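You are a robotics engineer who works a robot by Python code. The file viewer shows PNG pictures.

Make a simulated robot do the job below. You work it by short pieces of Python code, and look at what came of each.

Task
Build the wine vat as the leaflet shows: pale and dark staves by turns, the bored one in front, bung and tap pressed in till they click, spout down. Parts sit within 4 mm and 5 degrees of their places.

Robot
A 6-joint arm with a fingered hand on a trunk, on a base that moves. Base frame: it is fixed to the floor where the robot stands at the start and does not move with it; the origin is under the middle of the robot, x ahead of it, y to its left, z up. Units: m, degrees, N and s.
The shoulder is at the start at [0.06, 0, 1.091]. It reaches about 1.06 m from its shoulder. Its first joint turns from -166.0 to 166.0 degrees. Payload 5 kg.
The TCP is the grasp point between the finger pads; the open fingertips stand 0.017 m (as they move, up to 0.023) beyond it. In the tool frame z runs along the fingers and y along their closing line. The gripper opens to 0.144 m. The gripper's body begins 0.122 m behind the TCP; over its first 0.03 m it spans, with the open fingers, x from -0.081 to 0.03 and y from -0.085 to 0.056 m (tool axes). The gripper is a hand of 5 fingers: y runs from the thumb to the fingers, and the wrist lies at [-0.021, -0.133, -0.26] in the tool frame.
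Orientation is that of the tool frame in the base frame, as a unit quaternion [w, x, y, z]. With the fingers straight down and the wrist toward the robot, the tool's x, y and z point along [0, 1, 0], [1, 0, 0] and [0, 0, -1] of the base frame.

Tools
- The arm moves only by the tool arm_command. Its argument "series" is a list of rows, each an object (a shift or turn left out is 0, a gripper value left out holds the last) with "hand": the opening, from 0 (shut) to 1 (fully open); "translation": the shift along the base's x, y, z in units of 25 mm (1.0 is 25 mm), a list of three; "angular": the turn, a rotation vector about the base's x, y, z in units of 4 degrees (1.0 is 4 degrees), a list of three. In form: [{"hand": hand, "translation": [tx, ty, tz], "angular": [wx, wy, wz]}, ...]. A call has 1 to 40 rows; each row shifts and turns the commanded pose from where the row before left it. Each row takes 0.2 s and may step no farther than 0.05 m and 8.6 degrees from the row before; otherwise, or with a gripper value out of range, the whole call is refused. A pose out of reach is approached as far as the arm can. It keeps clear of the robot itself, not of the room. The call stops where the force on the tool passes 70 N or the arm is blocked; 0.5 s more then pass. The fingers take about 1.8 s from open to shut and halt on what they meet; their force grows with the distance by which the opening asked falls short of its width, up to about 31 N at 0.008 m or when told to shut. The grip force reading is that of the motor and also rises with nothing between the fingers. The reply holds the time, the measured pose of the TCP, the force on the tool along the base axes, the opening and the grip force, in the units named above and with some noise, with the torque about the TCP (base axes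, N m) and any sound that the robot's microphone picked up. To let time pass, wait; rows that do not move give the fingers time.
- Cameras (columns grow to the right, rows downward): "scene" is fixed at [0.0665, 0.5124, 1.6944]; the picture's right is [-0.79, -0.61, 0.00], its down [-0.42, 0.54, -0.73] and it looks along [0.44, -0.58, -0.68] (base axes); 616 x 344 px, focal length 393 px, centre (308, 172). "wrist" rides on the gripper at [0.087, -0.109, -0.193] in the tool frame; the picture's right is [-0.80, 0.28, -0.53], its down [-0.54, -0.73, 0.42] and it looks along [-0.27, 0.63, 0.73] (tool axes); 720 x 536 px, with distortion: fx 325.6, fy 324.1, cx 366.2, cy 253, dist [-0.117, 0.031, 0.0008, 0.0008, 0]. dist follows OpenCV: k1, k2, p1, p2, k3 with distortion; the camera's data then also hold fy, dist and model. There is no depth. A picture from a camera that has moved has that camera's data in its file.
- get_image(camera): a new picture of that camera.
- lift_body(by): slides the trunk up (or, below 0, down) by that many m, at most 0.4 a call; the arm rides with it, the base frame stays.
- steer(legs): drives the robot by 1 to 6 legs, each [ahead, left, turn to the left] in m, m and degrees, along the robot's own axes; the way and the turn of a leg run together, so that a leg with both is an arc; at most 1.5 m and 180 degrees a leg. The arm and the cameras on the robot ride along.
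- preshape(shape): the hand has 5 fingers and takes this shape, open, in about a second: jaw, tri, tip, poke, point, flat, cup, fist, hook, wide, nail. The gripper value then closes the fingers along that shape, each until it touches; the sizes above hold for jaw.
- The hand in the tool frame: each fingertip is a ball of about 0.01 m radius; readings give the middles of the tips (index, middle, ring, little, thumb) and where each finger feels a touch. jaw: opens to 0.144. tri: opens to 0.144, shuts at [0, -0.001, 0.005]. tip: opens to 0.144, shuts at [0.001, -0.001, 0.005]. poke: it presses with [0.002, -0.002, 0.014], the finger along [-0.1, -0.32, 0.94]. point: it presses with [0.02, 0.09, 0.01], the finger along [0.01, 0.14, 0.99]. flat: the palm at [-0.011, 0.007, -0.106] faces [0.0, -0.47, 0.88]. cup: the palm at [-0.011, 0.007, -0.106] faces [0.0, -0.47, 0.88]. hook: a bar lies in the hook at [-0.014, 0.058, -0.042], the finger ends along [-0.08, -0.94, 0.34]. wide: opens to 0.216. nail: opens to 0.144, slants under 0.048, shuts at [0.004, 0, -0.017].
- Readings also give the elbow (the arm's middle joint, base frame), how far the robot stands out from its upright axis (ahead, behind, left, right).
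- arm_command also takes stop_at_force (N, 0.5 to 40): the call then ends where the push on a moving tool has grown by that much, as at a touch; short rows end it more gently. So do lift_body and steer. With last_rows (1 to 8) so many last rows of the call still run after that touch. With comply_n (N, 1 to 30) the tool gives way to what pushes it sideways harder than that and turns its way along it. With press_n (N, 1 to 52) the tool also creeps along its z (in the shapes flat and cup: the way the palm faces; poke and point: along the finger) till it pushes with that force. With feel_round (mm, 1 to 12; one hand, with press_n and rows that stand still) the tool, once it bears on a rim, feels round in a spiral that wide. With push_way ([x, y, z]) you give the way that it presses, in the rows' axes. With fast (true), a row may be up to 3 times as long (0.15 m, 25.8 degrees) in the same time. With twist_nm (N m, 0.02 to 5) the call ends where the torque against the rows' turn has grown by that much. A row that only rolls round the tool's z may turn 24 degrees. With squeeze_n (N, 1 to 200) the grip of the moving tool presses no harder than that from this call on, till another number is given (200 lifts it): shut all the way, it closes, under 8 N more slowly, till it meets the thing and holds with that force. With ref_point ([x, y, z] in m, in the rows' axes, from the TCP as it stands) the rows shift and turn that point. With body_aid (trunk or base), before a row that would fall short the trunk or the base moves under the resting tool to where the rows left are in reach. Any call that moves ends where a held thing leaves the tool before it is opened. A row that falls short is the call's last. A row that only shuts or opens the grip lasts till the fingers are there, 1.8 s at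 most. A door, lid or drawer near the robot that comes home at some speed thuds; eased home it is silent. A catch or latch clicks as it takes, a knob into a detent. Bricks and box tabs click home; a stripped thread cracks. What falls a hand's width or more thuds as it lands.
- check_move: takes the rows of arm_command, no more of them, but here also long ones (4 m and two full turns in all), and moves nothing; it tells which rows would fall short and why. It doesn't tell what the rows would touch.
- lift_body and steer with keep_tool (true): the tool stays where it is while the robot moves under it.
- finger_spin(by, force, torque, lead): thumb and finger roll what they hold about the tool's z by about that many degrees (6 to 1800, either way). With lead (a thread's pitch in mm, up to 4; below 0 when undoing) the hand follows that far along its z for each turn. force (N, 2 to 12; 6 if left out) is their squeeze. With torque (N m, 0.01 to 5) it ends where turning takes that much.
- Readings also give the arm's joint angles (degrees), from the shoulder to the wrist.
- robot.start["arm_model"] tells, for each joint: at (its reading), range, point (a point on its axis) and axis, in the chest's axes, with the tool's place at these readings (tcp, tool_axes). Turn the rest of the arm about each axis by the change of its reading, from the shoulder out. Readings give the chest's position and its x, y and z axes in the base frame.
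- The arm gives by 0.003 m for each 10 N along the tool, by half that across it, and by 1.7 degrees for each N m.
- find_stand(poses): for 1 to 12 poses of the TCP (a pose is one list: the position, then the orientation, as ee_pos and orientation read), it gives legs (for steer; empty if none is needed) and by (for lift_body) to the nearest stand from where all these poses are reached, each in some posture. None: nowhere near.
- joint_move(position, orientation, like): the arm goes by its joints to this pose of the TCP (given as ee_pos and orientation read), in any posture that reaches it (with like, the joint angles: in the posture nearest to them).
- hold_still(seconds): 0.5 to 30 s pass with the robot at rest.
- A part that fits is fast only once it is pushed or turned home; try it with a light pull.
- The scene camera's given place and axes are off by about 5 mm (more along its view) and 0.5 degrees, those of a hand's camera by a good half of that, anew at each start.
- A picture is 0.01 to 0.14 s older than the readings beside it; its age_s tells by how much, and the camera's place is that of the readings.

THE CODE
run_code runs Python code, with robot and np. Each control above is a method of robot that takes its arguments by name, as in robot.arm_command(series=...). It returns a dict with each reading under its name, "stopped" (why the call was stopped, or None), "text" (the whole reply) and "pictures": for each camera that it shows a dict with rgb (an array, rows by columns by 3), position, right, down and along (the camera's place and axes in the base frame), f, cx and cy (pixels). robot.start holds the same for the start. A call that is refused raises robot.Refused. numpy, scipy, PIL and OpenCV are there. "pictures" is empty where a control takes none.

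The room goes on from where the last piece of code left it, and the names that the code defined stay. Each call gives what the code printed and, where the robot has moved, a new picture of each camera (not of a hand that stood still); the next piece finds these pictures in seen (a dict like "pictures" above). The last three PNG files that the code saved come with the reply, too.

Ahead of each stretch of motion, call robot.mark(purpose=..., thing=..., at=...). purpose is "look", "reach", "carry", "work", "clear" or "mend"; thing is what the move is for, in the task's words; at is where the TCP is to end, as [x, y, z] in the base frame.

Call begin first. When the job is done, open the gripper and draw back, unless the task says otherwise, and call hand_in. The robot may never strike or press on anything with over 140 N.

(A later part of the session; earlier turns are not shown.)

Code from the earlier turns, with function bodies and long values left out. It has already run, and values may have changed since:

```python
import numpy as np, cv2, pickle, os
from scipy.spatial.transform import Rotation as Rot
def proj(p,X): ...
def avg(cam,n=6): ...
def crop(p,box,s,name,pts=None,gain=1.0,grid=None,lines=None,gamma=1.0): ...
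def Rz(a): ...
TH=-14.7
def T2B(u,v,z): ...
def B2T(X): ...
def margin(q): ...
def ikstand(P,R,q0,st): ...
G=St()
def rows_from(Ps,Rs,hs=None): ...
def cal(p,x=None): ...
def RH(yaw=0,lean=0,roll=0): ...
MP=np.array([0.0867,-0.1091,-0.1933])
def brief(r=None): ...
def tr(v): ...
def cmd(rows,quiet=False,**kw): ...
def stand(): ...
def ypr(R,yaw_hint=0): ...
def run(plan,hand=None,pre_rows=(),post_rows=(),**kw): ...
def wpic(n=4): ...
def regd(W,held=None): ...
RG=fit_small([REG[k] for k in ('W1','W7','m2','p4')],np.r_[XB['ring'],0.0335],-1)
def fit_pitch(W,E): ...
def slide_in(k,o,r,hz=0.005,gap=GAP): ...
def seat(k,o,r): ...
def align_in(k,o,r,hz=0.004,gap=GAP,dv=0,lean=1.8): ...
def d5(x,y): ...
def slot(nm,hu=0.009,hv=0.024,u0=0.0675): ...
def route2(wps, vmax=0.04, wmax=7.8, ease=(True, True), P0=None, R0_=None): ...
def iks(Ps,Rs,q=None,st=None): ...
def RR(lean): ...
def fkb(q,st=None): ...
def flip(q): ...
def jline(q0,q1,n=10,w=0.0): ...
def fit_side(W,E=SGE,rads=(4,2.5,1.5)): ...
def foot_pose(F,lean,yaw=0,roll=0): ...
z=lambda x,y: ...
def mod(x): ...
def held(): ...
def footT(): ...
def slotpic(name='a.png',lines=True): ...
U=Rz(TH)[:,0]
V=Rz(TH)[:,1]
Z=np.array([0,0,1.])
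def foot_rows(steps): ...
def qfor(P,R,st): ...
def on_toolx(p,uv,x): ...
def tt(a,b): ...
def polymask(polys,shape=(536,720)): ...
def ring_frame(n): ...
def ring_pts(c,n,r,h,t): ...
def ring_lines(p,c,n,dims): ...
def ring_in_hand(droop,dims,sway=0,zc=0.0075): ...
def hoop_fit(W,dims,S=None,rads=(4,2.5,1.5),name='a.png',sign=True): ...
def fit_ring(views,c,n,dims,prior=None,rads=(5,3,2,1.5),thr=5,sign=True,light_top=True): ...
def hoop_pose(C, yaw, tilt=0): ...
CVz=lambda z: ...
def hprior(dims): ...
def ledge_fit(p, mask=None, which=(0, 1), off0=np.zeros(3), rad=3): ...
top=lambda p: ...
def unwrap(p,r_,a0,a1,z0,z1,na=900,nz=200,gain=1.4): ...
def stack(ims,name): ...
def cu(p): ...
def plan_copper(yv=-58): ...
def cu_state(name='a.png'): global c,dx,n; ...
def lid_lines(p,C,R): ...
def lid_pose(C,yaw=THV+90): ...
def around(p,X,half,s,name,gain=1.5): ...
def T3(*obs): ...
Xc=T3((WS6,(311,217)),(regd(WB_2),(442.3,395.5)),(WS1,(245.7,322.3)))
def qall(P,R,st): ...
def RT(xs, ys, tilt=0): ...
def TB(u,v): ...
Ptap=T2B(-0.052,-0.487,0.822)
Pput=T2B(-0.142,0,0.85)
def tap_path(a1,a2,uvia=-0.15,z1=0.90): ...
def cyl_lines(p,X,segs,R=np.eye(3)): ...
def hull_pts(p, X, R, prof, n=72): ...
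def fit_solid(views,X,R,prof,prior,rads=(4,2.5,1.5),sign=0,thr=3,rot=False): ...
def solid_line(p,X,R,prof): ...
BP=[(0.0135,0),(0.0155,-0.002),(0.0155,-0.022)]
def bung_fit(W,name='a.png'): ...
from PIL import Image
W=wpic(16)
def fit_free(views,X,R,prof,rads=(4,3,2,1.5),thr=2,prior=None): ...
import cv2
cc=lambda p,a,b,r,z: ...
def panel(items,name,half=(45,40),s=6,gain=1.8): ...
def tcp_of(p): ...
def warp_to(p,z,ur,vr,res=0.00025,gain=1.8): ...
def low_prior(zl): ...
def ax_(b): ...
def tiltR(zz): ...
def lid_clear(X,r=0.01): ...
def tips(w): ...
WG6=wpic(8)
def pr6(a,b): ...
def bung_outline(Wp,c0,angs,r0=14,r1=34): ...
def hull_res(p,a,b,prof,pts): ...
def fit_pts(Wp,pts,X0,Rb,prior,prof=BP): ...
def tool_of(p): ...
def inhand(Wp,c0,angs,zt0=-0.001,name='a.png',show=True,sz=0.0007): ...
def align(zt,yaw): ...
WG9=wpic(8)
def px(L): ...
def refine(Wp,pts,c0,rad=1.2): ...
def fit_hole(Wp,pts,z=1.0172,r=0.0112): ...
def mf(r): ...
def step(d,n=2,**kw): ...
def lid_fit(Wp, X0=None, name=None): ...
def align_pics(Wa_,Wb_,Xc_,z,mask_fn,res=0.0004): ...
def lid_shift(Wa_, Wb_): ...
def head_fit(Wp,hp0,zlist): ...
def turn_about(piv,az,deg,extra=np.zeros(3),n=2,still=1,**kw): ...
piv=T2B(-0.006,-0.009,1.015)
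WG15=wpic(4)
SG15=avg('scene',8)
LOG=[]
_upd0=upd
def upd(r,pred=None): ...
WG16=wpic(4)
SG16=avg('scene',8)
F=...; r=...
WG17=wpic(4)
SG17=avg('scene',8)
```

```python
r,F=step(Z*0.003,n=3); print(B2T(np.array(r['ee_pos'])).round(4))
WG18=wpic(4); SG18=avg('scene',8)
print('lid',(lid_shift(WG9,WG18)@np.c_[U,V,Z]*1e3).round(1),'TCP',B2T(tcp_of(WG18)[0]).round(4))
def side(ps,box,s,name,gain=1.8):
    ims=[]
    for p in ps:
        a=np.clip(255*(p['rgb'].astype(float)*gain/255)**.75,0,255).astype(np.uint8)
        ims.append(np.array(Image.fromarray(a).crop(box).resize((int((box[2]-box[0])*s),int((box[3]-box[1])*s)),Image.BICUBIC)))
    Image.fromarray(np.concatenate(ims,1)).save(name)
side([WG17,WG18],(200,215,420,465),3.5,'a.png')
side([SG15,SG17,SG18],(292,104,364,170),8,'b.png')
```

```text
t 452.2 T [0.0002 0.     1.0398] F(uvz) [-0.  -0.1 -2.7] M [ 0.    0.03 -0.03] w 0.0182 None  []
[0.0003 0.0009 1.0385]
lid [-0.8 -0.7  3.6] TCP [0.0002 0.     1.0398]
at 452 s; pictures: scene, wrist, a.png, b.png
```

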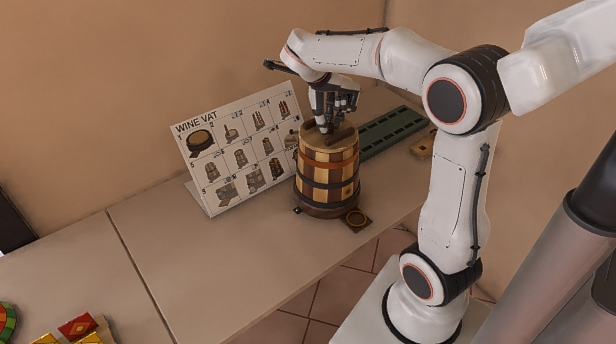

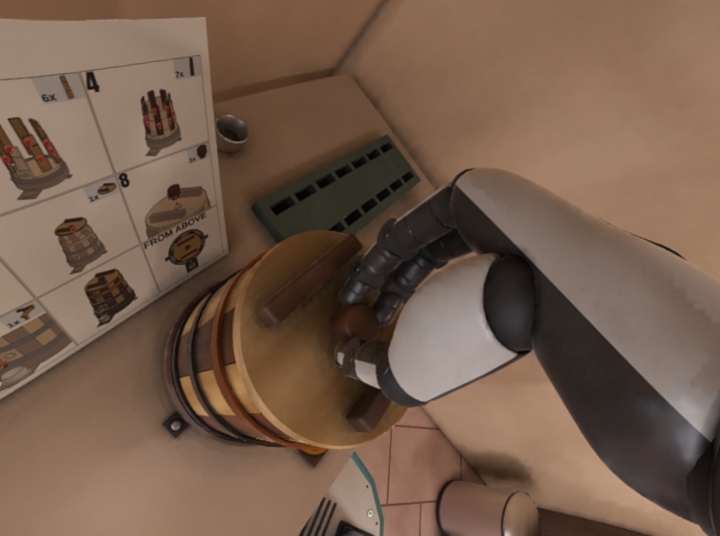

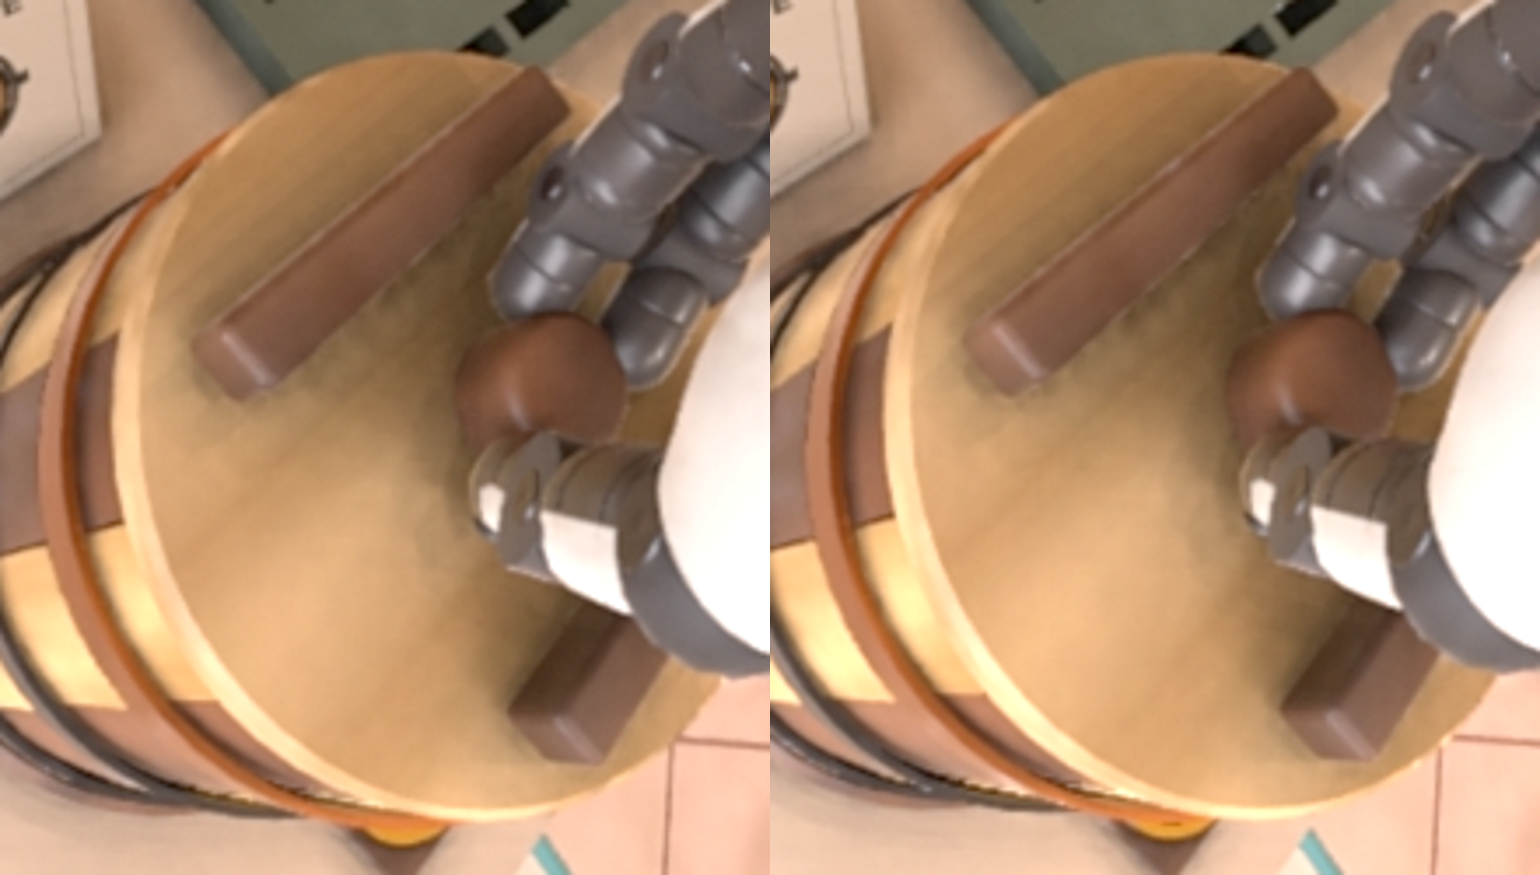

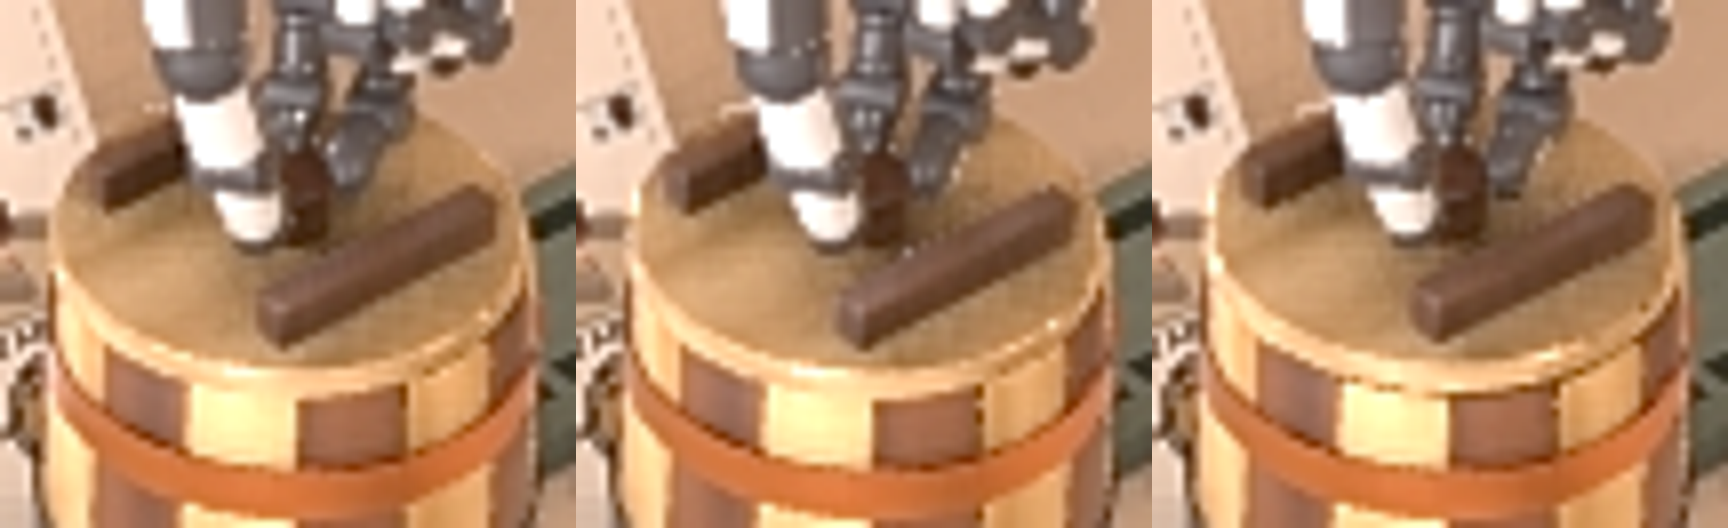

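```python
for nm in ('WG9','WG14','WG15','WG17','WG18'):
    Wp=globals()[nm]; Wr=regd(Wp); d=lid_shift(WG9,Wp); X=T2B(0.0007,0.0009,1.0172)+d+Wr['position']-Wp['position']
    print(nm,'lid centre rel. vat',((X-CVz(1.005))@np.c_[U,V,Z]*1e3).round(1))
```

```text
reg [-1.1  0.  -0. ] 0.08 17
WG9 lid centre rel. vat [ 3.6  1.2 12.2]
reg [-0.3  0.2 -0. ] 0.09 18
WG14 lid centre rel. vat [ 2.6  1.4 10. ]
reg [ 0.1 -0.6 -0. ] 0.13 30
WG15 lid centre rel. vat [ 2.4  1.2 12.1]
reg [-0.2 -1.2  0. ] 0.17 31
WG17 lid centre rel. vat [ 1.4  1.5 12.6]
reg [ 0.1 -1.5  0. ] 0.16 31
WG18 lid centre rel. vat [ 1.2  1.7 15.8]
at 452 s; pictures: none, as the robot has not moved
```

```python
PK=np.array([0.002,-0.002,0.014]); FD=np.array([-0.1,-0.32,0.94]); FD/=np.linalg.norm(FD)
Rpk=align(-FD,-60); print(Rpk@FD)
BT=T2B(-0.0007,-0.0004,1.0392)
Ppk=BT+Z*0.026-Rpk@PK
q,e=ikstand(Ppk,Rpk,np.array(G.r['joint angles']),stand()); print(q.round(),e,B2T(Ppk))
robot.mark(purpose='work',thing='bung',at=[float(x) for x in G.P-Z*0.004])
r,F=step(-Z*0.0042-U*0.0007-V*0.0006,n=1)
robot.mark(purpose='clear',thing='bung',at=[float(x) for x in Ppk])
r=cmd([{'hand':0.040/0.144}]); assert not r['stopped']
plan=route2([(G.P+Z*0.020,G.R),(Ppk,Rpk)],vmax=0.02,wmax=7)
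for P_,R_ in zip(plan[0],plan[1]): print([B2T(P_+R_@t).round(3).tolist() for t in tips(0.04)[:3]])
```

```text
[ 0. -0. -1.]
[ 12. -14.   0. 129. -81.  60.  87.] 6.267496627287064e-05 [-0.0049  0.0001  1.0788]
t 453.0 T [-0.     -0.0002  1.036 ] F(uvz) [ 1.1 -0.5  1.9] M [-0.08 -0.07  0.02] w 0.0182 None  []
t 454.5 stop None T [0.0001 0.0002 1.0359] F [0.8, 0.0, 0.3] [0.01, -0.32, 0.74] M [0.0, -0.01, -0.02] w 0.0395 ff 0.1 q [18, 2, 0, 109, -58, 75, 60]
   err mm [ 0.2  0.4 -0.1] deg [ 0.05  0.04 -0.01] rows 1
[[0.022, -0.025, 1.028], [-0.002, -0.033, 1.03], [-0.01, 0.029, 1.033]]
[[0.022, -0.025, 1.035], [-0.002, -0.033, 1.037], [-0.01, 0.029, 1.04]]
[[0.022, -0.025, 1.048], [-0.002, -0.033, 1.051], [-0.01, 0.029, 1.053]]
[[0.022, -0.024, 1.066], [-0.002, -0.033, 1.067], [-0.012, 0.028, 1.065]]
[[0.022, -0.023, 1.074], [-0.001, -0.033, 1.074], [-0.015, 0.027, 1.067]]
[[0.022, -0.022, 1.08], [-0.001, -0.033, 1.079], [-0.016, 0.026, 1.067]]
[[0.022, -0.021, 1.083], [-0.001, -0.033, 1.081], [-0.017, 0.025, 1.065]]
[[0.022, -0.02, 1.085], [-0.001, -0.033, 1.082], [-0.018, 0.024, 1.065]]
at 455 s; pictures: scene, wrist
```

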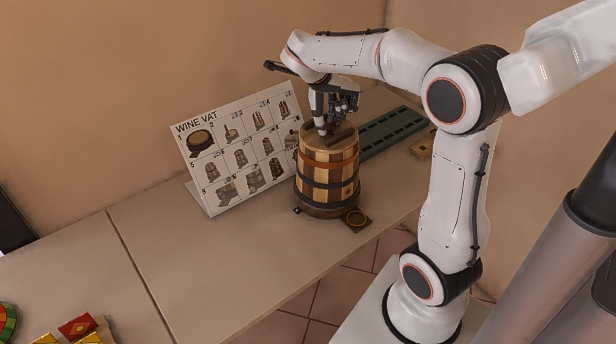

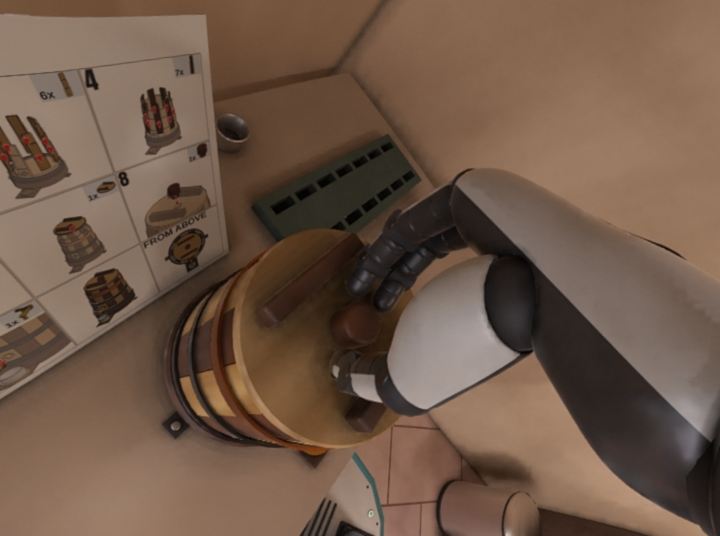

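```python
r=run(plan); assert not r['stopped']
WG19=wpic(8)
r=upd(robot.preshape(shape='poke'),(G.P,G.R)); brief(); print(r['fingertips'])
WG20=wpic(8); SG20=avg('scene',16)
d=lid_shift(WG9,WG20); LC=T2B(0.0007,0.0009,1.0172)+d; print(B2T(LC))
for Wp,nm in ((WG19,'a.png'),(WG20,'c.png')):
    uv=proj(cal(Wp),(LC+Z*0.011)[None])[0].astype(int)
    crop(Wp,(uv[0]-40,uv[1]-36,uv[0]+40,uv[1]+36),11,nm,gain=2,gamma=.75,lines=[solid_line(Wp,LC+Z*0.022,np.eye(3),BP)] if nm=='a.png' else None)
crop(SG20,(304,104,354,148),18,'b.png',gain=1.8,gamma=.75,lines=[solid_line(SG20,LC+Z*0.022,np.eye(3),BP)])
```

```text
t 456.3 stop None T [-0.0051  0.0004  1.0786] F [0.7, -0.5, 0.1]  M [-0.01, -0.01, -0.01] w 0.0392 ff 0.0 q [12, -14, 0, 129, -81, 60, 87]
   err mm [-0.1  0.3 -0.2] deg [-0.05 -0.01  0.06] rows 7
t 457.9 stop None T [-0.0049  0.0005  1.0787] F [-0.6, 0.0, 0.3]  M [-0.01, 0.0, -0.02] w 0.0 ff 0.1 q [12, -14, 0, 129, -81, 60, 86]
[[0.0034, 0.004, 0.0051], [-0.0131, -0.0042, -0.0604], [-0.0355, -0.0104, -0.0714], [-0.0545, -0.0138, -0.0793], [0.0149, 0.0016, -0.0551]]
[-0.0024 -0.003   1.0037]
at 458 s; pictures: scene, wrist, a.png, c.png, b.png
```

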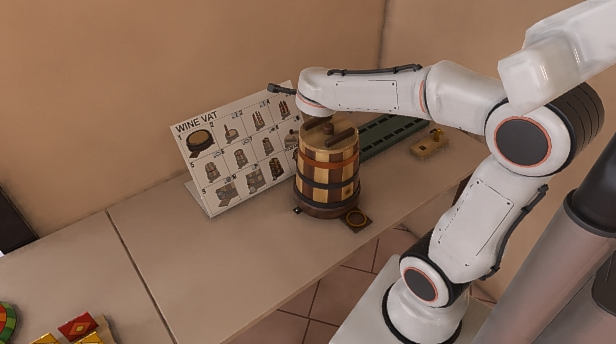

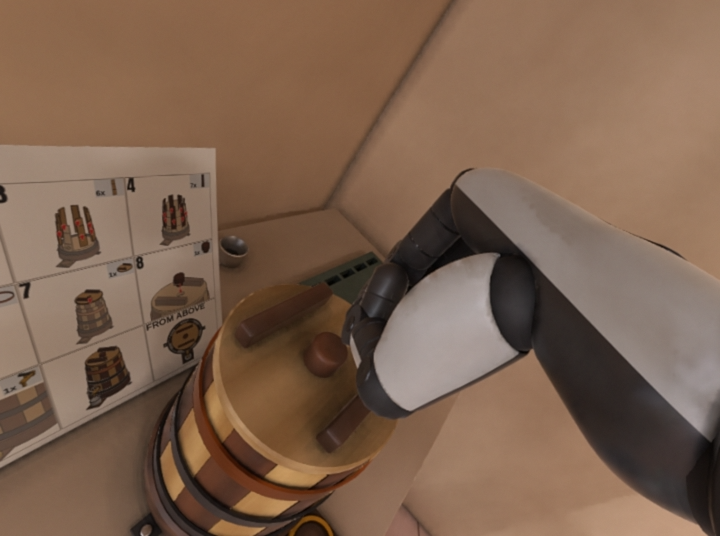

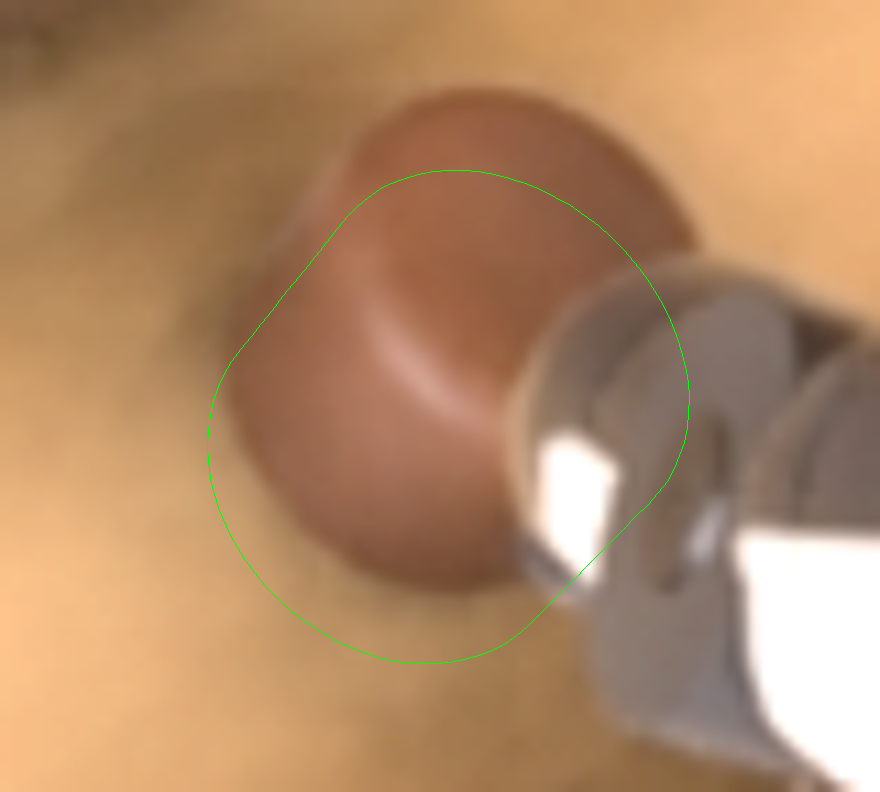

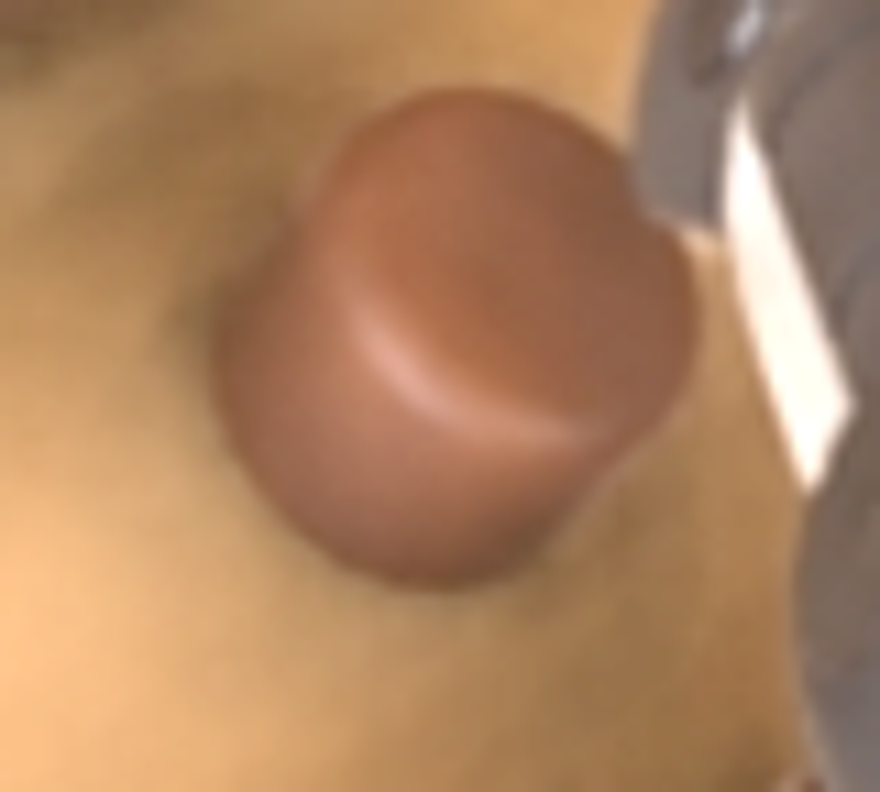

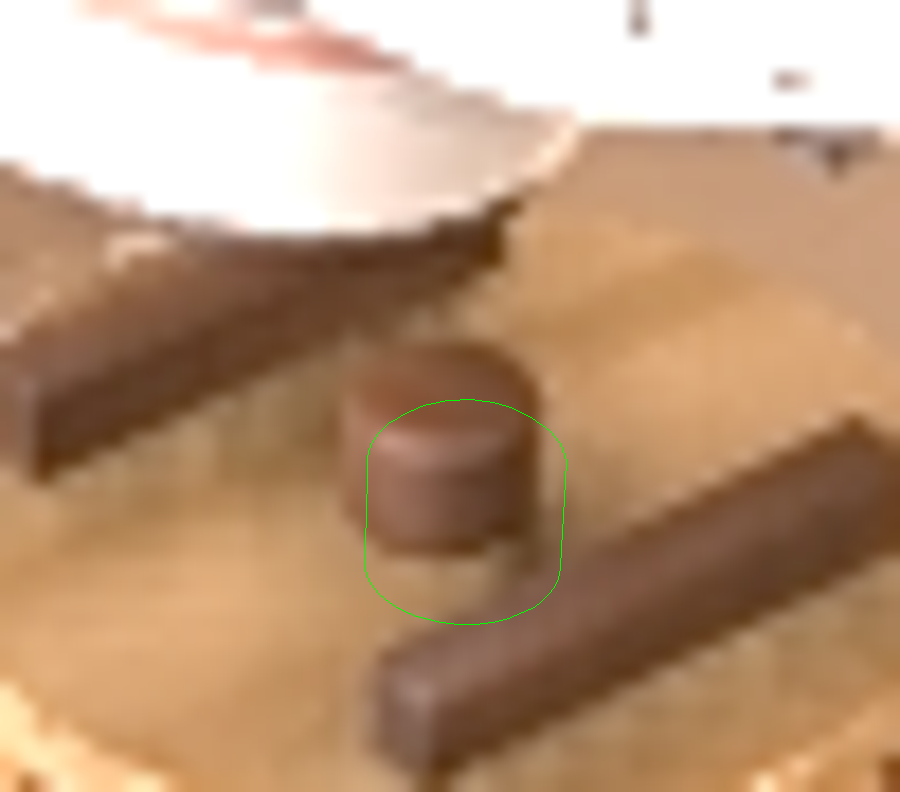

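```python
mk20=np.zeros(W['rgb'].shape[:2],np.uint8); cv2.fillPoly(mk20,[np.array([[342,320],[342,342],[349,346],[356,370],[380,370],[380,320]])],1)
for z0 in (1.037,1.039,1.041):
    a,b,rms,n=fit_free([(WG20,mk20,1)],T2B(-0.0005,0,z0),np.eye(3),BP,rads=(4,3,2,1.5),prior=lambda a,b:np.r_[(a[2]-z0)/0.0001,b[:2,2]/0.005])
    print(z0,B2T(a).round(4),ax_(b),round(rms,2),n)
    if z0==1.039: a20=a
LC=a20-Z*0.022
crop(WG20,(200,270,410,490),4.5,'a.png',gain=1.8,gamma=.75,lines=[solid_line(WG20,a20,np.eye(3),BP)]+lid_lines(WG20,LC,Rz(TH+90)))
crop(SG20,(292,104,364,160),14,'b.png',gain=1.8,gamma=.75,lines=[solid_line(SG20,a20,np.eye(3),BP)]+lid_lines(SG20,LC,Rz(TH+90)))
```

```text
1.037 [0.0003 0.0003 1.037 ] (np.float64(0.0), np.float64(-18.0)) 0.39 92
1.039 [0.    0.002 1.039] (np.float64(0.0), np.float64(-22.0)) 0.4 94
1.041 [-0.0003  0.0037  1.041 ] (np.float64(0.0), np.float64(-45.0)) 0.4 93
at 458 s; pictures: a.png, b.png
```

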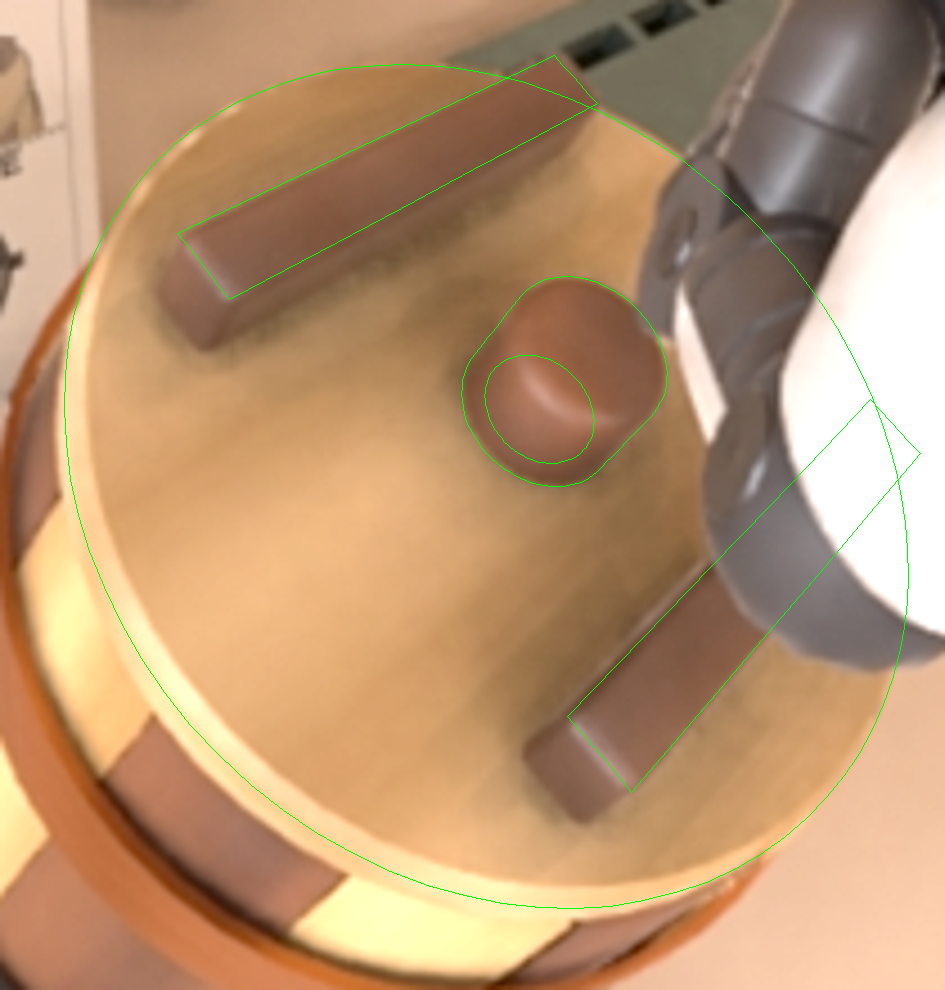

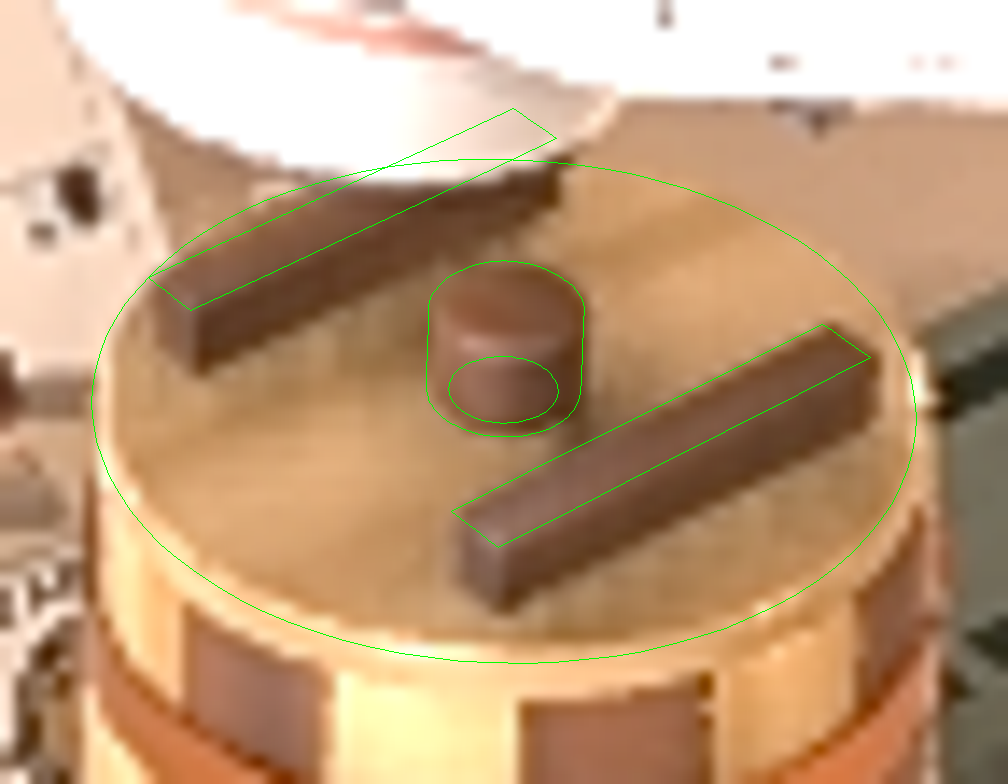

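```python
tipc=np.array([0.0034,0.003,0.005])
Pt=T2B(0.0001,0.001,1.038+0.010)-Rpk@tipc
robot.mark(purpose='work',thing='bung',at=[float(x) for x in Pt])
Ps,Rs,_=route2([(Pt+Z*0.003,Rpk)],vmax=0.012)
rows=rows_from(Ps,Rs)+[{'translation':tr(-Z*0.0025)}]*10
r=cmd(rows,stop_at_force=38); print(r['touch'],r['fingertips'])
WG21=wpic(4); SG21=avg('scene',4)
```

```text
EXTRA: ["stopped in row 15: the force on the tool changed by as much as was asked; the commanded pose now lies on the row's line, as far along as the tool got"]
t 461.9 stop stopped in row 15: the force on the tool changed by as much as was asked; the commanded pose now lies on the row's line, as far along as the tool got T [-0.004   0.0014  1.0488] F [-0.3, -0.8, 3.2]  M [-0.02, -0.02, 0.02] w 0.0 ff 0.0 q [11, -12, 0, 132, -86, 58, 95]
    {'stopped in row 15': "the force on the tool changed by as much as was asked; the commanded pose now lies on the row's line, as far along as the tool got"}
   err mm [ 1.  -1.7 19.4] deg [-1.02 -0.95 -0.33] rows 15
[[-0.0004, -0.0001, 0.0132], None, None, None, None] [[0.0033, 0.0, 0.003], [-0.0126, -0.0047, -0.0676], [-0.0361, -0.0104, -0.0778], [-0.0531, -0.0116, -0.088], [0.0085, -0.0045, -0.0579]]
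at 462 s; pictures: scene, wrist
```

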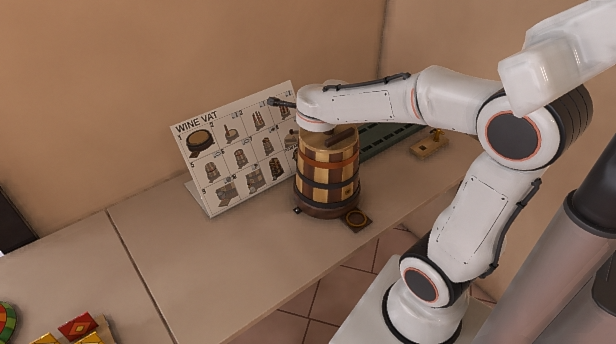

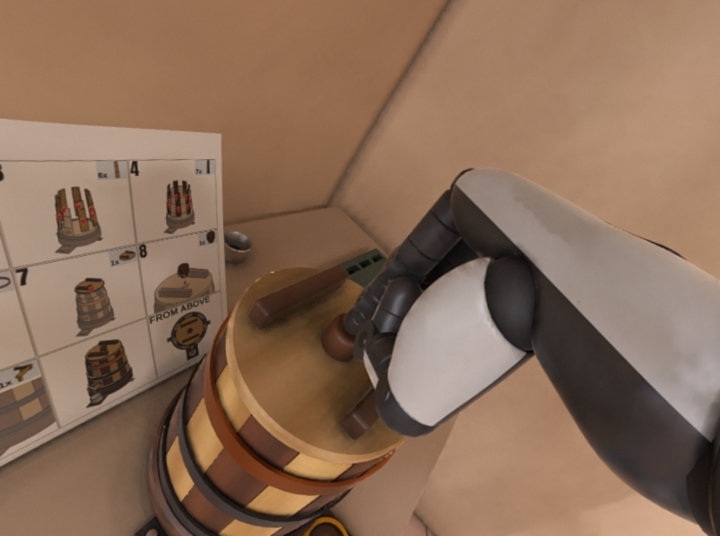

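```python
z0=G.r['ee_pos'][2]
r=cmd([{}]*6,press_n=50); print(r['text'])
WG22=wpic(4)
side([WG21,WG22],(280,280,400,400),6,'a.png')
```

```text
t 463.6 stop None T [-0.0039  0.0022  1.0484] F [-6.4, 2.4, 48.7] [-5.08, 3.72, 36.15] M [-0.46, 0.05, -0.07] w 0.0 ff 0.1 q [10, -12, 0, 133, -89, 59, 99]
   err mm [ 0.3  0.7 -0.4] deg [-0.5  -0.4   0.05] rows 6
clock: 463.6
ee_pos: [0.5563, -0.2226, 1.047]
orientation: [0.176, 0.972, 0.128, 0.086]
contact_force: [-6.4, 2.4, 48.7]
mean force: [-5.08, 3.72, 36.15]
ft_torque: [-0.46, 0.05, -0.07]
gripper_width: 0.0
finger_force: 0.1
shape: poke
fingertips: [[0.0026, 0.0021, 0.0051], [-0.0126, -0.0047, -0.0676], [-0.0361, -0.0104, -0.0778], [-0.0531, -0.0116, -0.088], [0.009, -0.0038, -0.0574]]
touch: [[-0.0041, 0.0046, 0.0128], -, -, -, -]
joint angles: [10.1, -11.6, 0.0, 132.9, -89.2, 58.6, 98.9]
elbow: [0.0876, 0.0379, 1.4128]
joints allow a turn about the tool's z of: [160.0, -40.0]
trunk travel left (down, up): [-0.47, 0.12]
robot x, y, heading: [0.0567, 0.0334, 0.4]
stands out: [0.523, 0.319, 0.319, 0.319]
chest position: [0.0594, 0.0331, 1.0611]
chest axes: [[1.0, 0.0019, 0.0021], [-0.0019, 1.0, -0.0015], [-0.0021, 0.0014, 1.0]]
at 464 s; pictures: scene, wrist, a.png
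```

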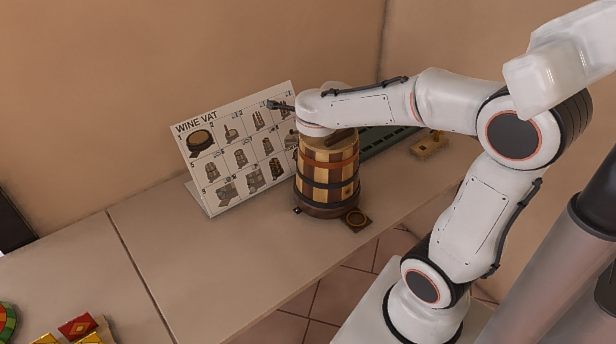

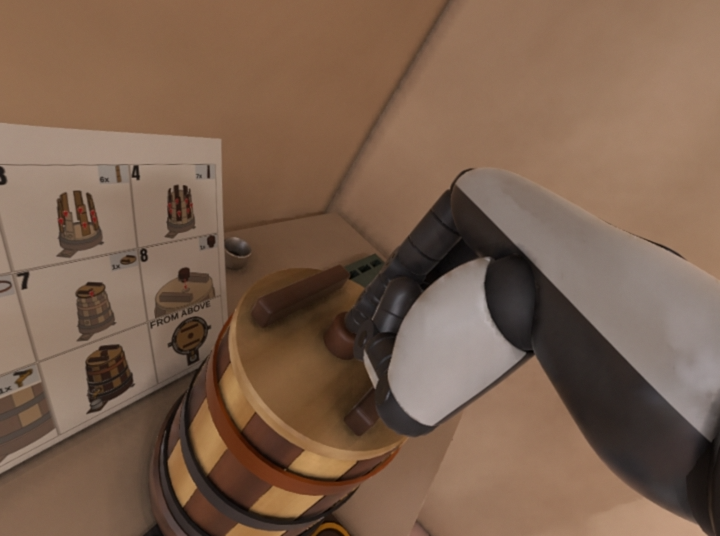

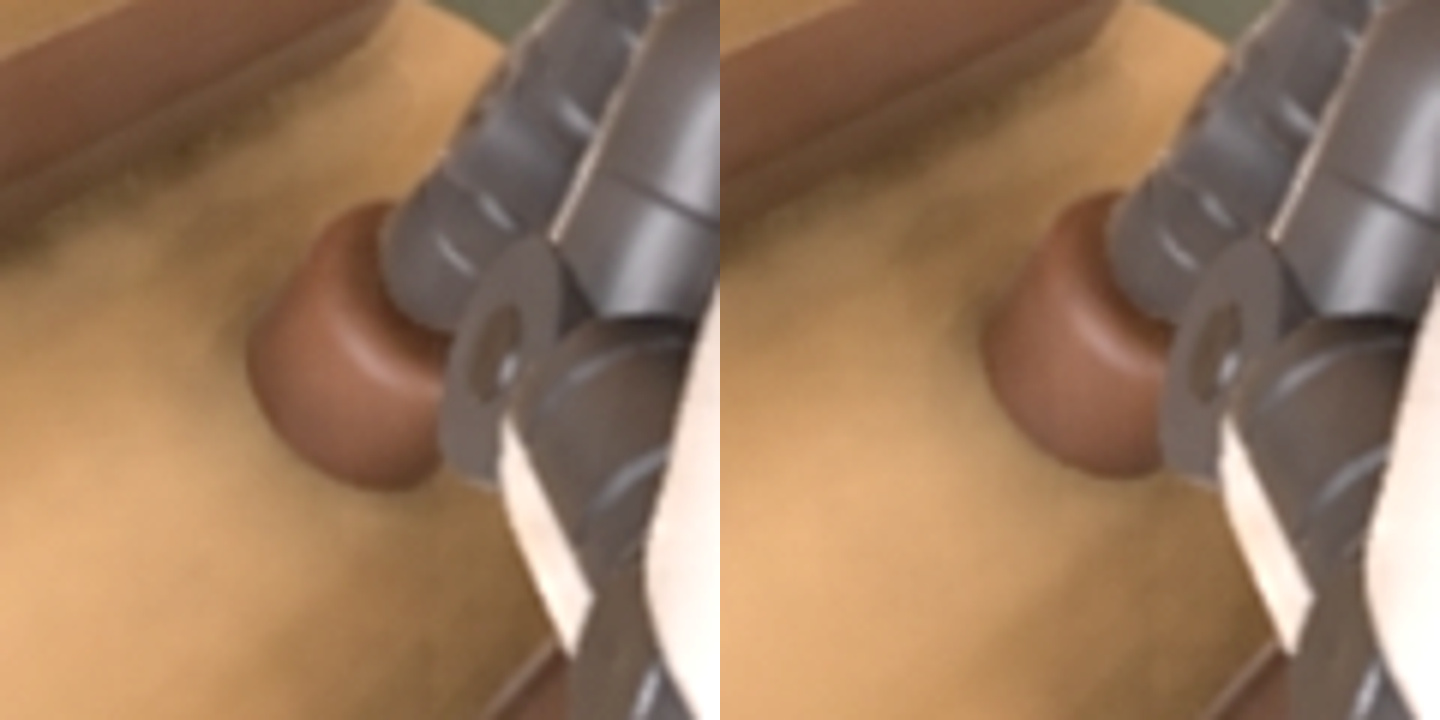

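```python
robot.mark(purpose='clear',thing='bung',at=[float(x) for x in G.P+Z*0.04])
rows=[{'translation':tr(Z*d_)} for d_ in (0.010,0.018,0.020,0.012)]
r=upd(robot.arm_command(series=rows)); brief()
```

```text
t 465.6 stop None T [-0.0044  0.0019  1.0832] F [0.4, -0.4, -0.1]  M [0.02, -0.02, 0.01] w 0.0 ff 0.1 q [11, -15, 0, 129, -83, 60, 88]
at 466 s; pictures: scene, wrist
```

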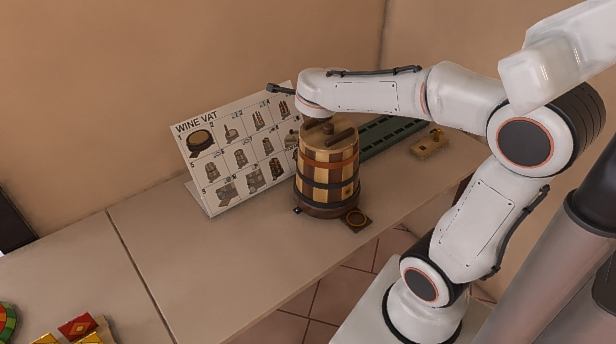

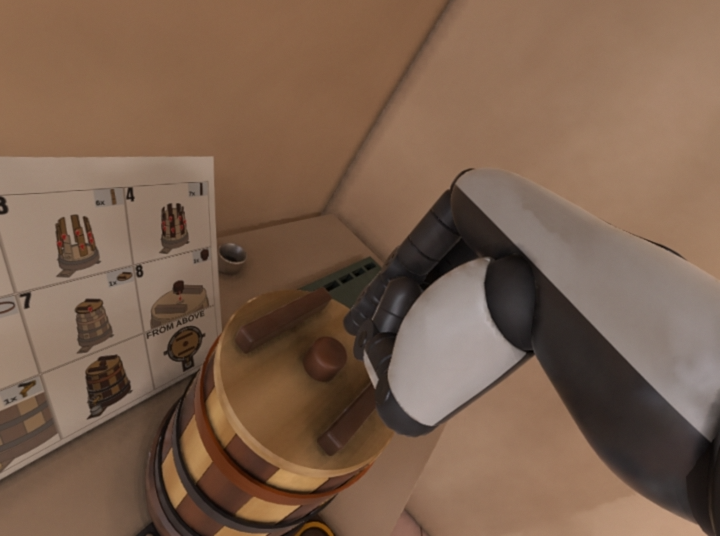

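```python
crop(WG6,(40,340,240,480),6,'a.png',gain=1.5,gamma=.85)
print(B2T(Xc),B2T(RG[:3]),RG[3],B2T(Ptap),B2T(Pput))
ROLL=18
Rpick=RH(5,0,ROLL); Rplace=RH(-85,0,ROLL)
Pc_=Xc-Z*0.006; Pr_=T2B(-0.1427,0,0.797)
print('pick now',[q.round() for q in qall(Pc_,Rpick,stand())])
def align2(R_,ax):  # turn R_ so that the poke finger lies along ax
    f=R_@FD; k_=np.cross(f,ax); n_=np.linalg.norm(k_); return Rot.from_rotvec(k_/n_*np.arcsin(n_)).as_matrix()@R_
Rpoke=align2(RT(0,-1,-90),U); Ppoke=Pput-Rpoke@PK
for su,sv in ((-0.70,-0.15),(-0.68,-0.28),(-0.72,-0.22),(-0.75,-0.15),(-0.75,-0.25),(-0.70,0.0)):
    for tz in (0.08,):
        st=(*TB(su,sv),0.1,tz); print('stand',su,sv,tz)
        for nm,P_,R_ in (('place',Pr_,Rplace),('pick',Ptap,RT(0,-1)),('put',Pput,RT(0,-1,-90)),('poke',Ppoke,Rpoke)):
            print('   ',nm,[(q[[0,1,3,4,5,6]].round().astype(int).tolist(),round(margin(q))) for q in qall(P_,R_,st)])
```

```text
[ 0.2982 -0.1929  0.7975] [-0.1427  0.      0.7719] 0.031027685709457287 [-0.052 -0.487  0.822] [-0.142 -0.     0.85 ]
pick now []
stand -0.7 -0.15 0.08
    place [([-19, 43, 114, -76, 56, 162], 10), ([-19, 43, 114, 134, -56, 12], 30)]
    pick [([36, 52, 85, -69, 50, 98], 62), ([36, 52, 85, 137, -50, -56], 27)]
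    put [([-33, 72, 112, -130, 110, -121], 34), ([-33, 72, 112, 121, -110, 130], 35)]
    poke [([-36, 78, 94, -114, 118, -133], 39), ([-36, 78, 94, 146, -118, 127], 18)]
stand -0.68 -0.28 0.08
    place [([-32, 49, 101, -65, 67, 155], 17), ([-32, 49, 101, 151, -67, 12], 13)]
    pick [([24, 46, 98, 138, -53, -41], 26), ([24, 46, 98, -70, 53, 111], 49)]
    put [([-46, 74, 97, -118, 111, -135], 37), ([-46, 74, 97, 134, -111, 117], 30)]
    poke [([-46, 84, 74, -113, 130, -153], 19), ([-46, 84, 74, 161, -130, 121], 3)]
stand -0.72 -0.22 0.08
    place [([-24, 48, 103, -70, 62, 155], 17), ([-24, 48, 103, 144, -62, 9], 20)]
    pick [([29, 52, 86, -68, 54, 101], 61), ([29, 52, 86, 141, -54, -50], 23)]
    put [([-38, 73, 102, -126, 109, -130], 38), ([-38, 73, 101, 125, -109, 120], 39)]
    poke [([-39, 82, 81, -116, 124, -146], 26), ([-39, 82, 81, 151, -124, 121], 13)]
stand -0.75 -0.15 0.08
    place [([-16, 47, 106, -75, 57, 156], 16), ([-16, 47, 106, 136, -57, 6], 28)]
    pick [([34, 58, 73, -65, 55, 91], 60), ([34, 58, 73, 144, -55, -60], 20)]
    put [([-28, 73, 107, -135, 109, -126], 29), ([-28, 73, 107, 115, -109, 124], 40)]
    poke [([-31, 80, 88, -120, 119, -138], 34), ([-31, 80, 88, 141, -119, 122], 23)]
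stand -0.75 -0.25 0.08
    place [([-25, 52, 94, -68, 66, 149], 23), ([-25, 52, 94, 148, -66, 5], 16)]
    pick [([26, 55, 80, -66, 58, 99], 63), ([26, 55, 80, 145, -58, -50], 19)]
    put [([-37, 75, 94, -126, 109, -136], 36), ([-37, 75, 94, 124, -109, 114], 40)]
    poke [([-38, 85, 71, -119, 126, -154], 18), ([-38, 85, 71, 151, -126, 116], 13)]
stand -0.7 0.0 0.08
    place [([-1, 39, 125, -95, 46, 172], 0), ([-1, 39, 125, 109, -46, 16], 22)]
    pick [([48, 62, 66, -62, 48, 80], 56), ([48, 62, 66, 143, -48, -75], 21)]
    put [([-11, 74, 123, -157, 121, -116], 7), ([-11, 74, 123, 105, -121, 147], 24)]
    poke [([-20, 77, 110, -127, 115, -118], 37), ([-20, 77, 110, 129, -115, 139], 33)]
at 466 s; pictures: a.png
```

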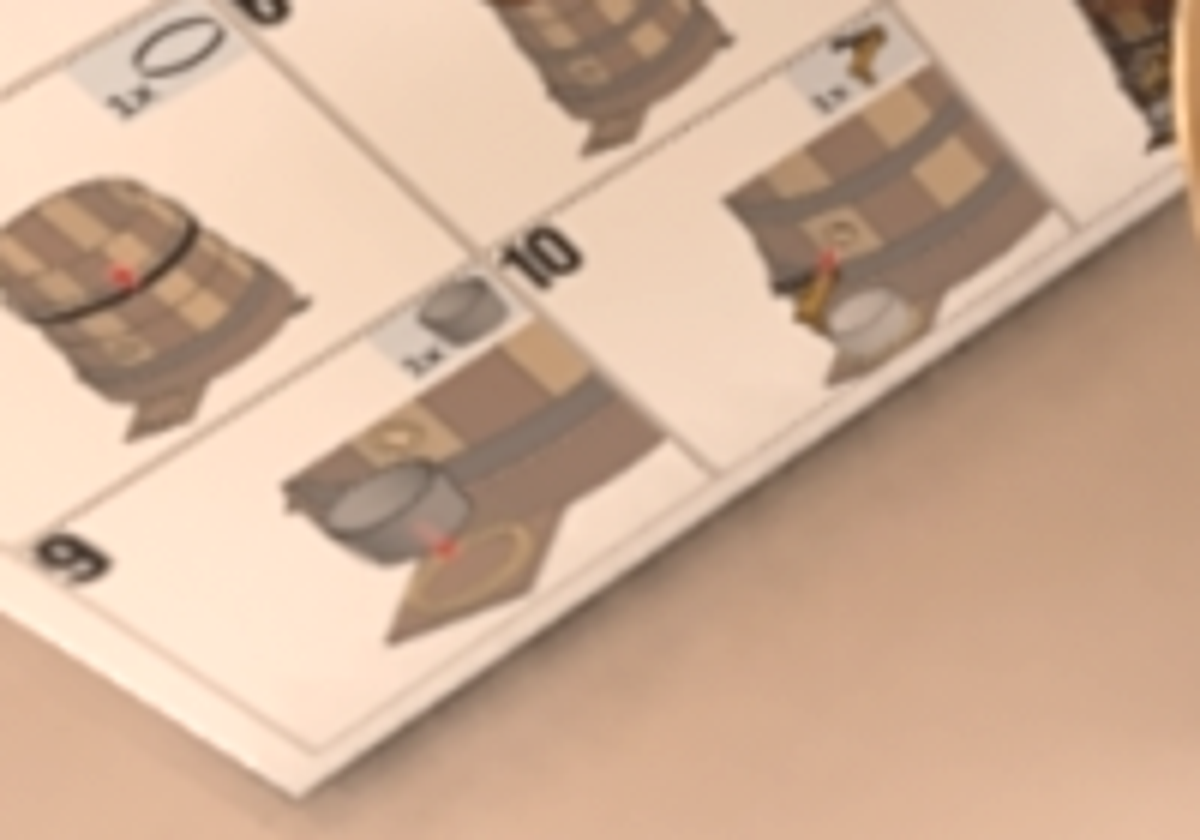

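```python
print(stand())
for yw in (-20,0,15):
    for ln in (0,-10,-20):
        for rl in (0,10,18):
            R_=RH(yw,ln,rl); qs=qall(Pc_,R_,stand())
            print(yw,ln,rl,'cam',B2T(Pc_+R_@MP).round(2),[(q[[0,1,3,4,5,6]].round().astype(int).tolist(),round(margin(q))) for q in qs])
```

```text
(0.0625, 0.0322, np.float64(0.1088618500778896), -0.03059999999999996)
-20 0 0 cam [ 0.23 -0.07  0.98] [([40, 63, 52, -2, 33, -19], 50)]
-20 0 10 cam [ 0.21 -0.11  1.  ] [([44, 65, 49, 16, 38, -32], 47), ([44, 65, 49, -145, -38, 167], 5)]
-20 0 18 cam [ 0.2  -0.13  1.  ] [([46, 68, 46, 26, 43, -41], 44), ([46, 68, 46, -132, -43, 162], 10)]
-20 -10 0 cam [ 0.2  -0.06  0.96] [([40, 57, 67, 21, 12, -31], 61), ([40, 57, 67, -153, -12, 155], 11)]
-20 -10 10 cam [ 0.18 -0.1   0.97] [([44, 59, 65, 50, 21, -60], 59), ([44, 59, 65, -119, -21, 131], 41)]
-20 -10 18 cam [ 0.17 -0.12  0.98] [([47, 61, 62, 57, 30, -68], 57), ([47, 61, 62, -107, -30, 127], 45)]
-20 -20 0 cam [ 0.17 -0.05  0.94] [([41, 54, 78, 147, 12, -156], 16), ([41, 54, 78, -27, -12, 29], 64)]
-20 -20 10 cam [ 0.15 -0.09  0.95] [([45, 56, 75, 109, 21, -120], 52), ([45, 56, 75, -61, -21, 71], 62)]
-20 -20 18 cam [ 0.14 -0.11  0.95] [([48, 59, 71, 96, 30, -109], 59), ([48, 59, 71, -69, -30, 87], 59)]
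0 0 0 cam [ 0.19 -0.11  0.98] [([43, 69, 41, 15, 46, -57], 39), ([43, 69, 41, -141, -46, 148], 23)]
0 0 10 cam [ 0.19 -0.14  1.  ] [([46, 80, 21, 15, 64, -59], 19), ([46, 80, 21, -131, -64, 156], 16), ([46, 90, 3, 9, 73, -57], 1)]
0 0 18 cam [ 0.19 -0.17  1.  ] []
0 -10 0 cam [ 0.16 -0.11  0.96] [([45, 62, 58, 45, 32, -79], 56), ([45, 62, 58, -119, -32, 117], 45)]
0 -10 10 cam [ 0.16 -0.14  0.97] [([48, 68, 47, 42, 46, -78], 45), ([48, 68, 47, -114, -46, 126], 45)]
0 -10 18 cam [ 0.15 -0.17  0.98] [([50, 76, 34, 38, 58, -75], 32), ([50, 76, 34, -110, -59, 136], 32)]
0 -20 0 cam [ 0.13 -0.11  0.94] [([47, 59, 68, 82, 30, -117], 55), ([47, 59, 68, -82, -30, 79], 59)]
0 -20 10 cam [ 0.13 -0.14  0.95] [([50, 65, 59, 68, 43, -104], 53), ([50, 65, 59, -89, -43, 98], 53)]
0 -20 18 cam [ 0.12 -0.17  0.95] [([52, 71, 49, 60, 54, -97], 47), ([52, 71, 49, -91, -54, 111], 47)]
15 0 0 cam [ 0.17 -0.14  0.98] [([45, 84, 13, 11, 69, -75], 11), ([45, 83, 13, -131, -69, 144], 11), ([45, 85, 10, -131, -71, 145], 8), ([45, 85, 10, 10, 71, -74], 8)]
15 0 10 cam [ 0.18 -0.17  1.  ] []
15 0 18 cam [ 0.19 -0.2   1.  ] []
15 -10 0 cam [ 0.14 -0.15  0.96] [([48, 70, 43, 37, 52, -92], 41), ([48, 70, 43, -115, -52, 115], 41)]
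15 -10 10 cam [ 0.15 -0.18  0.97] []
15 -10 18 cam [ 0.15 -0.21  0.98] []
15 -20 0 cam [ 0.11 -0.15  0.94] [([50, 67, 54, 60, 49, -113], 51), ([50, 67, 54, -94, -49, 92], 51)]
15 -20 10 cam [ 0.12 -0.19  0.95] [([52, 78, 33, 47, 65, -101], 31), ([52, 78, 33, -98, -65, 114], 31)]
15 -20 18 cam [ 0.12 -0.22  0.95] []
at 466 s; pictures: none, as the robot has not moved
```

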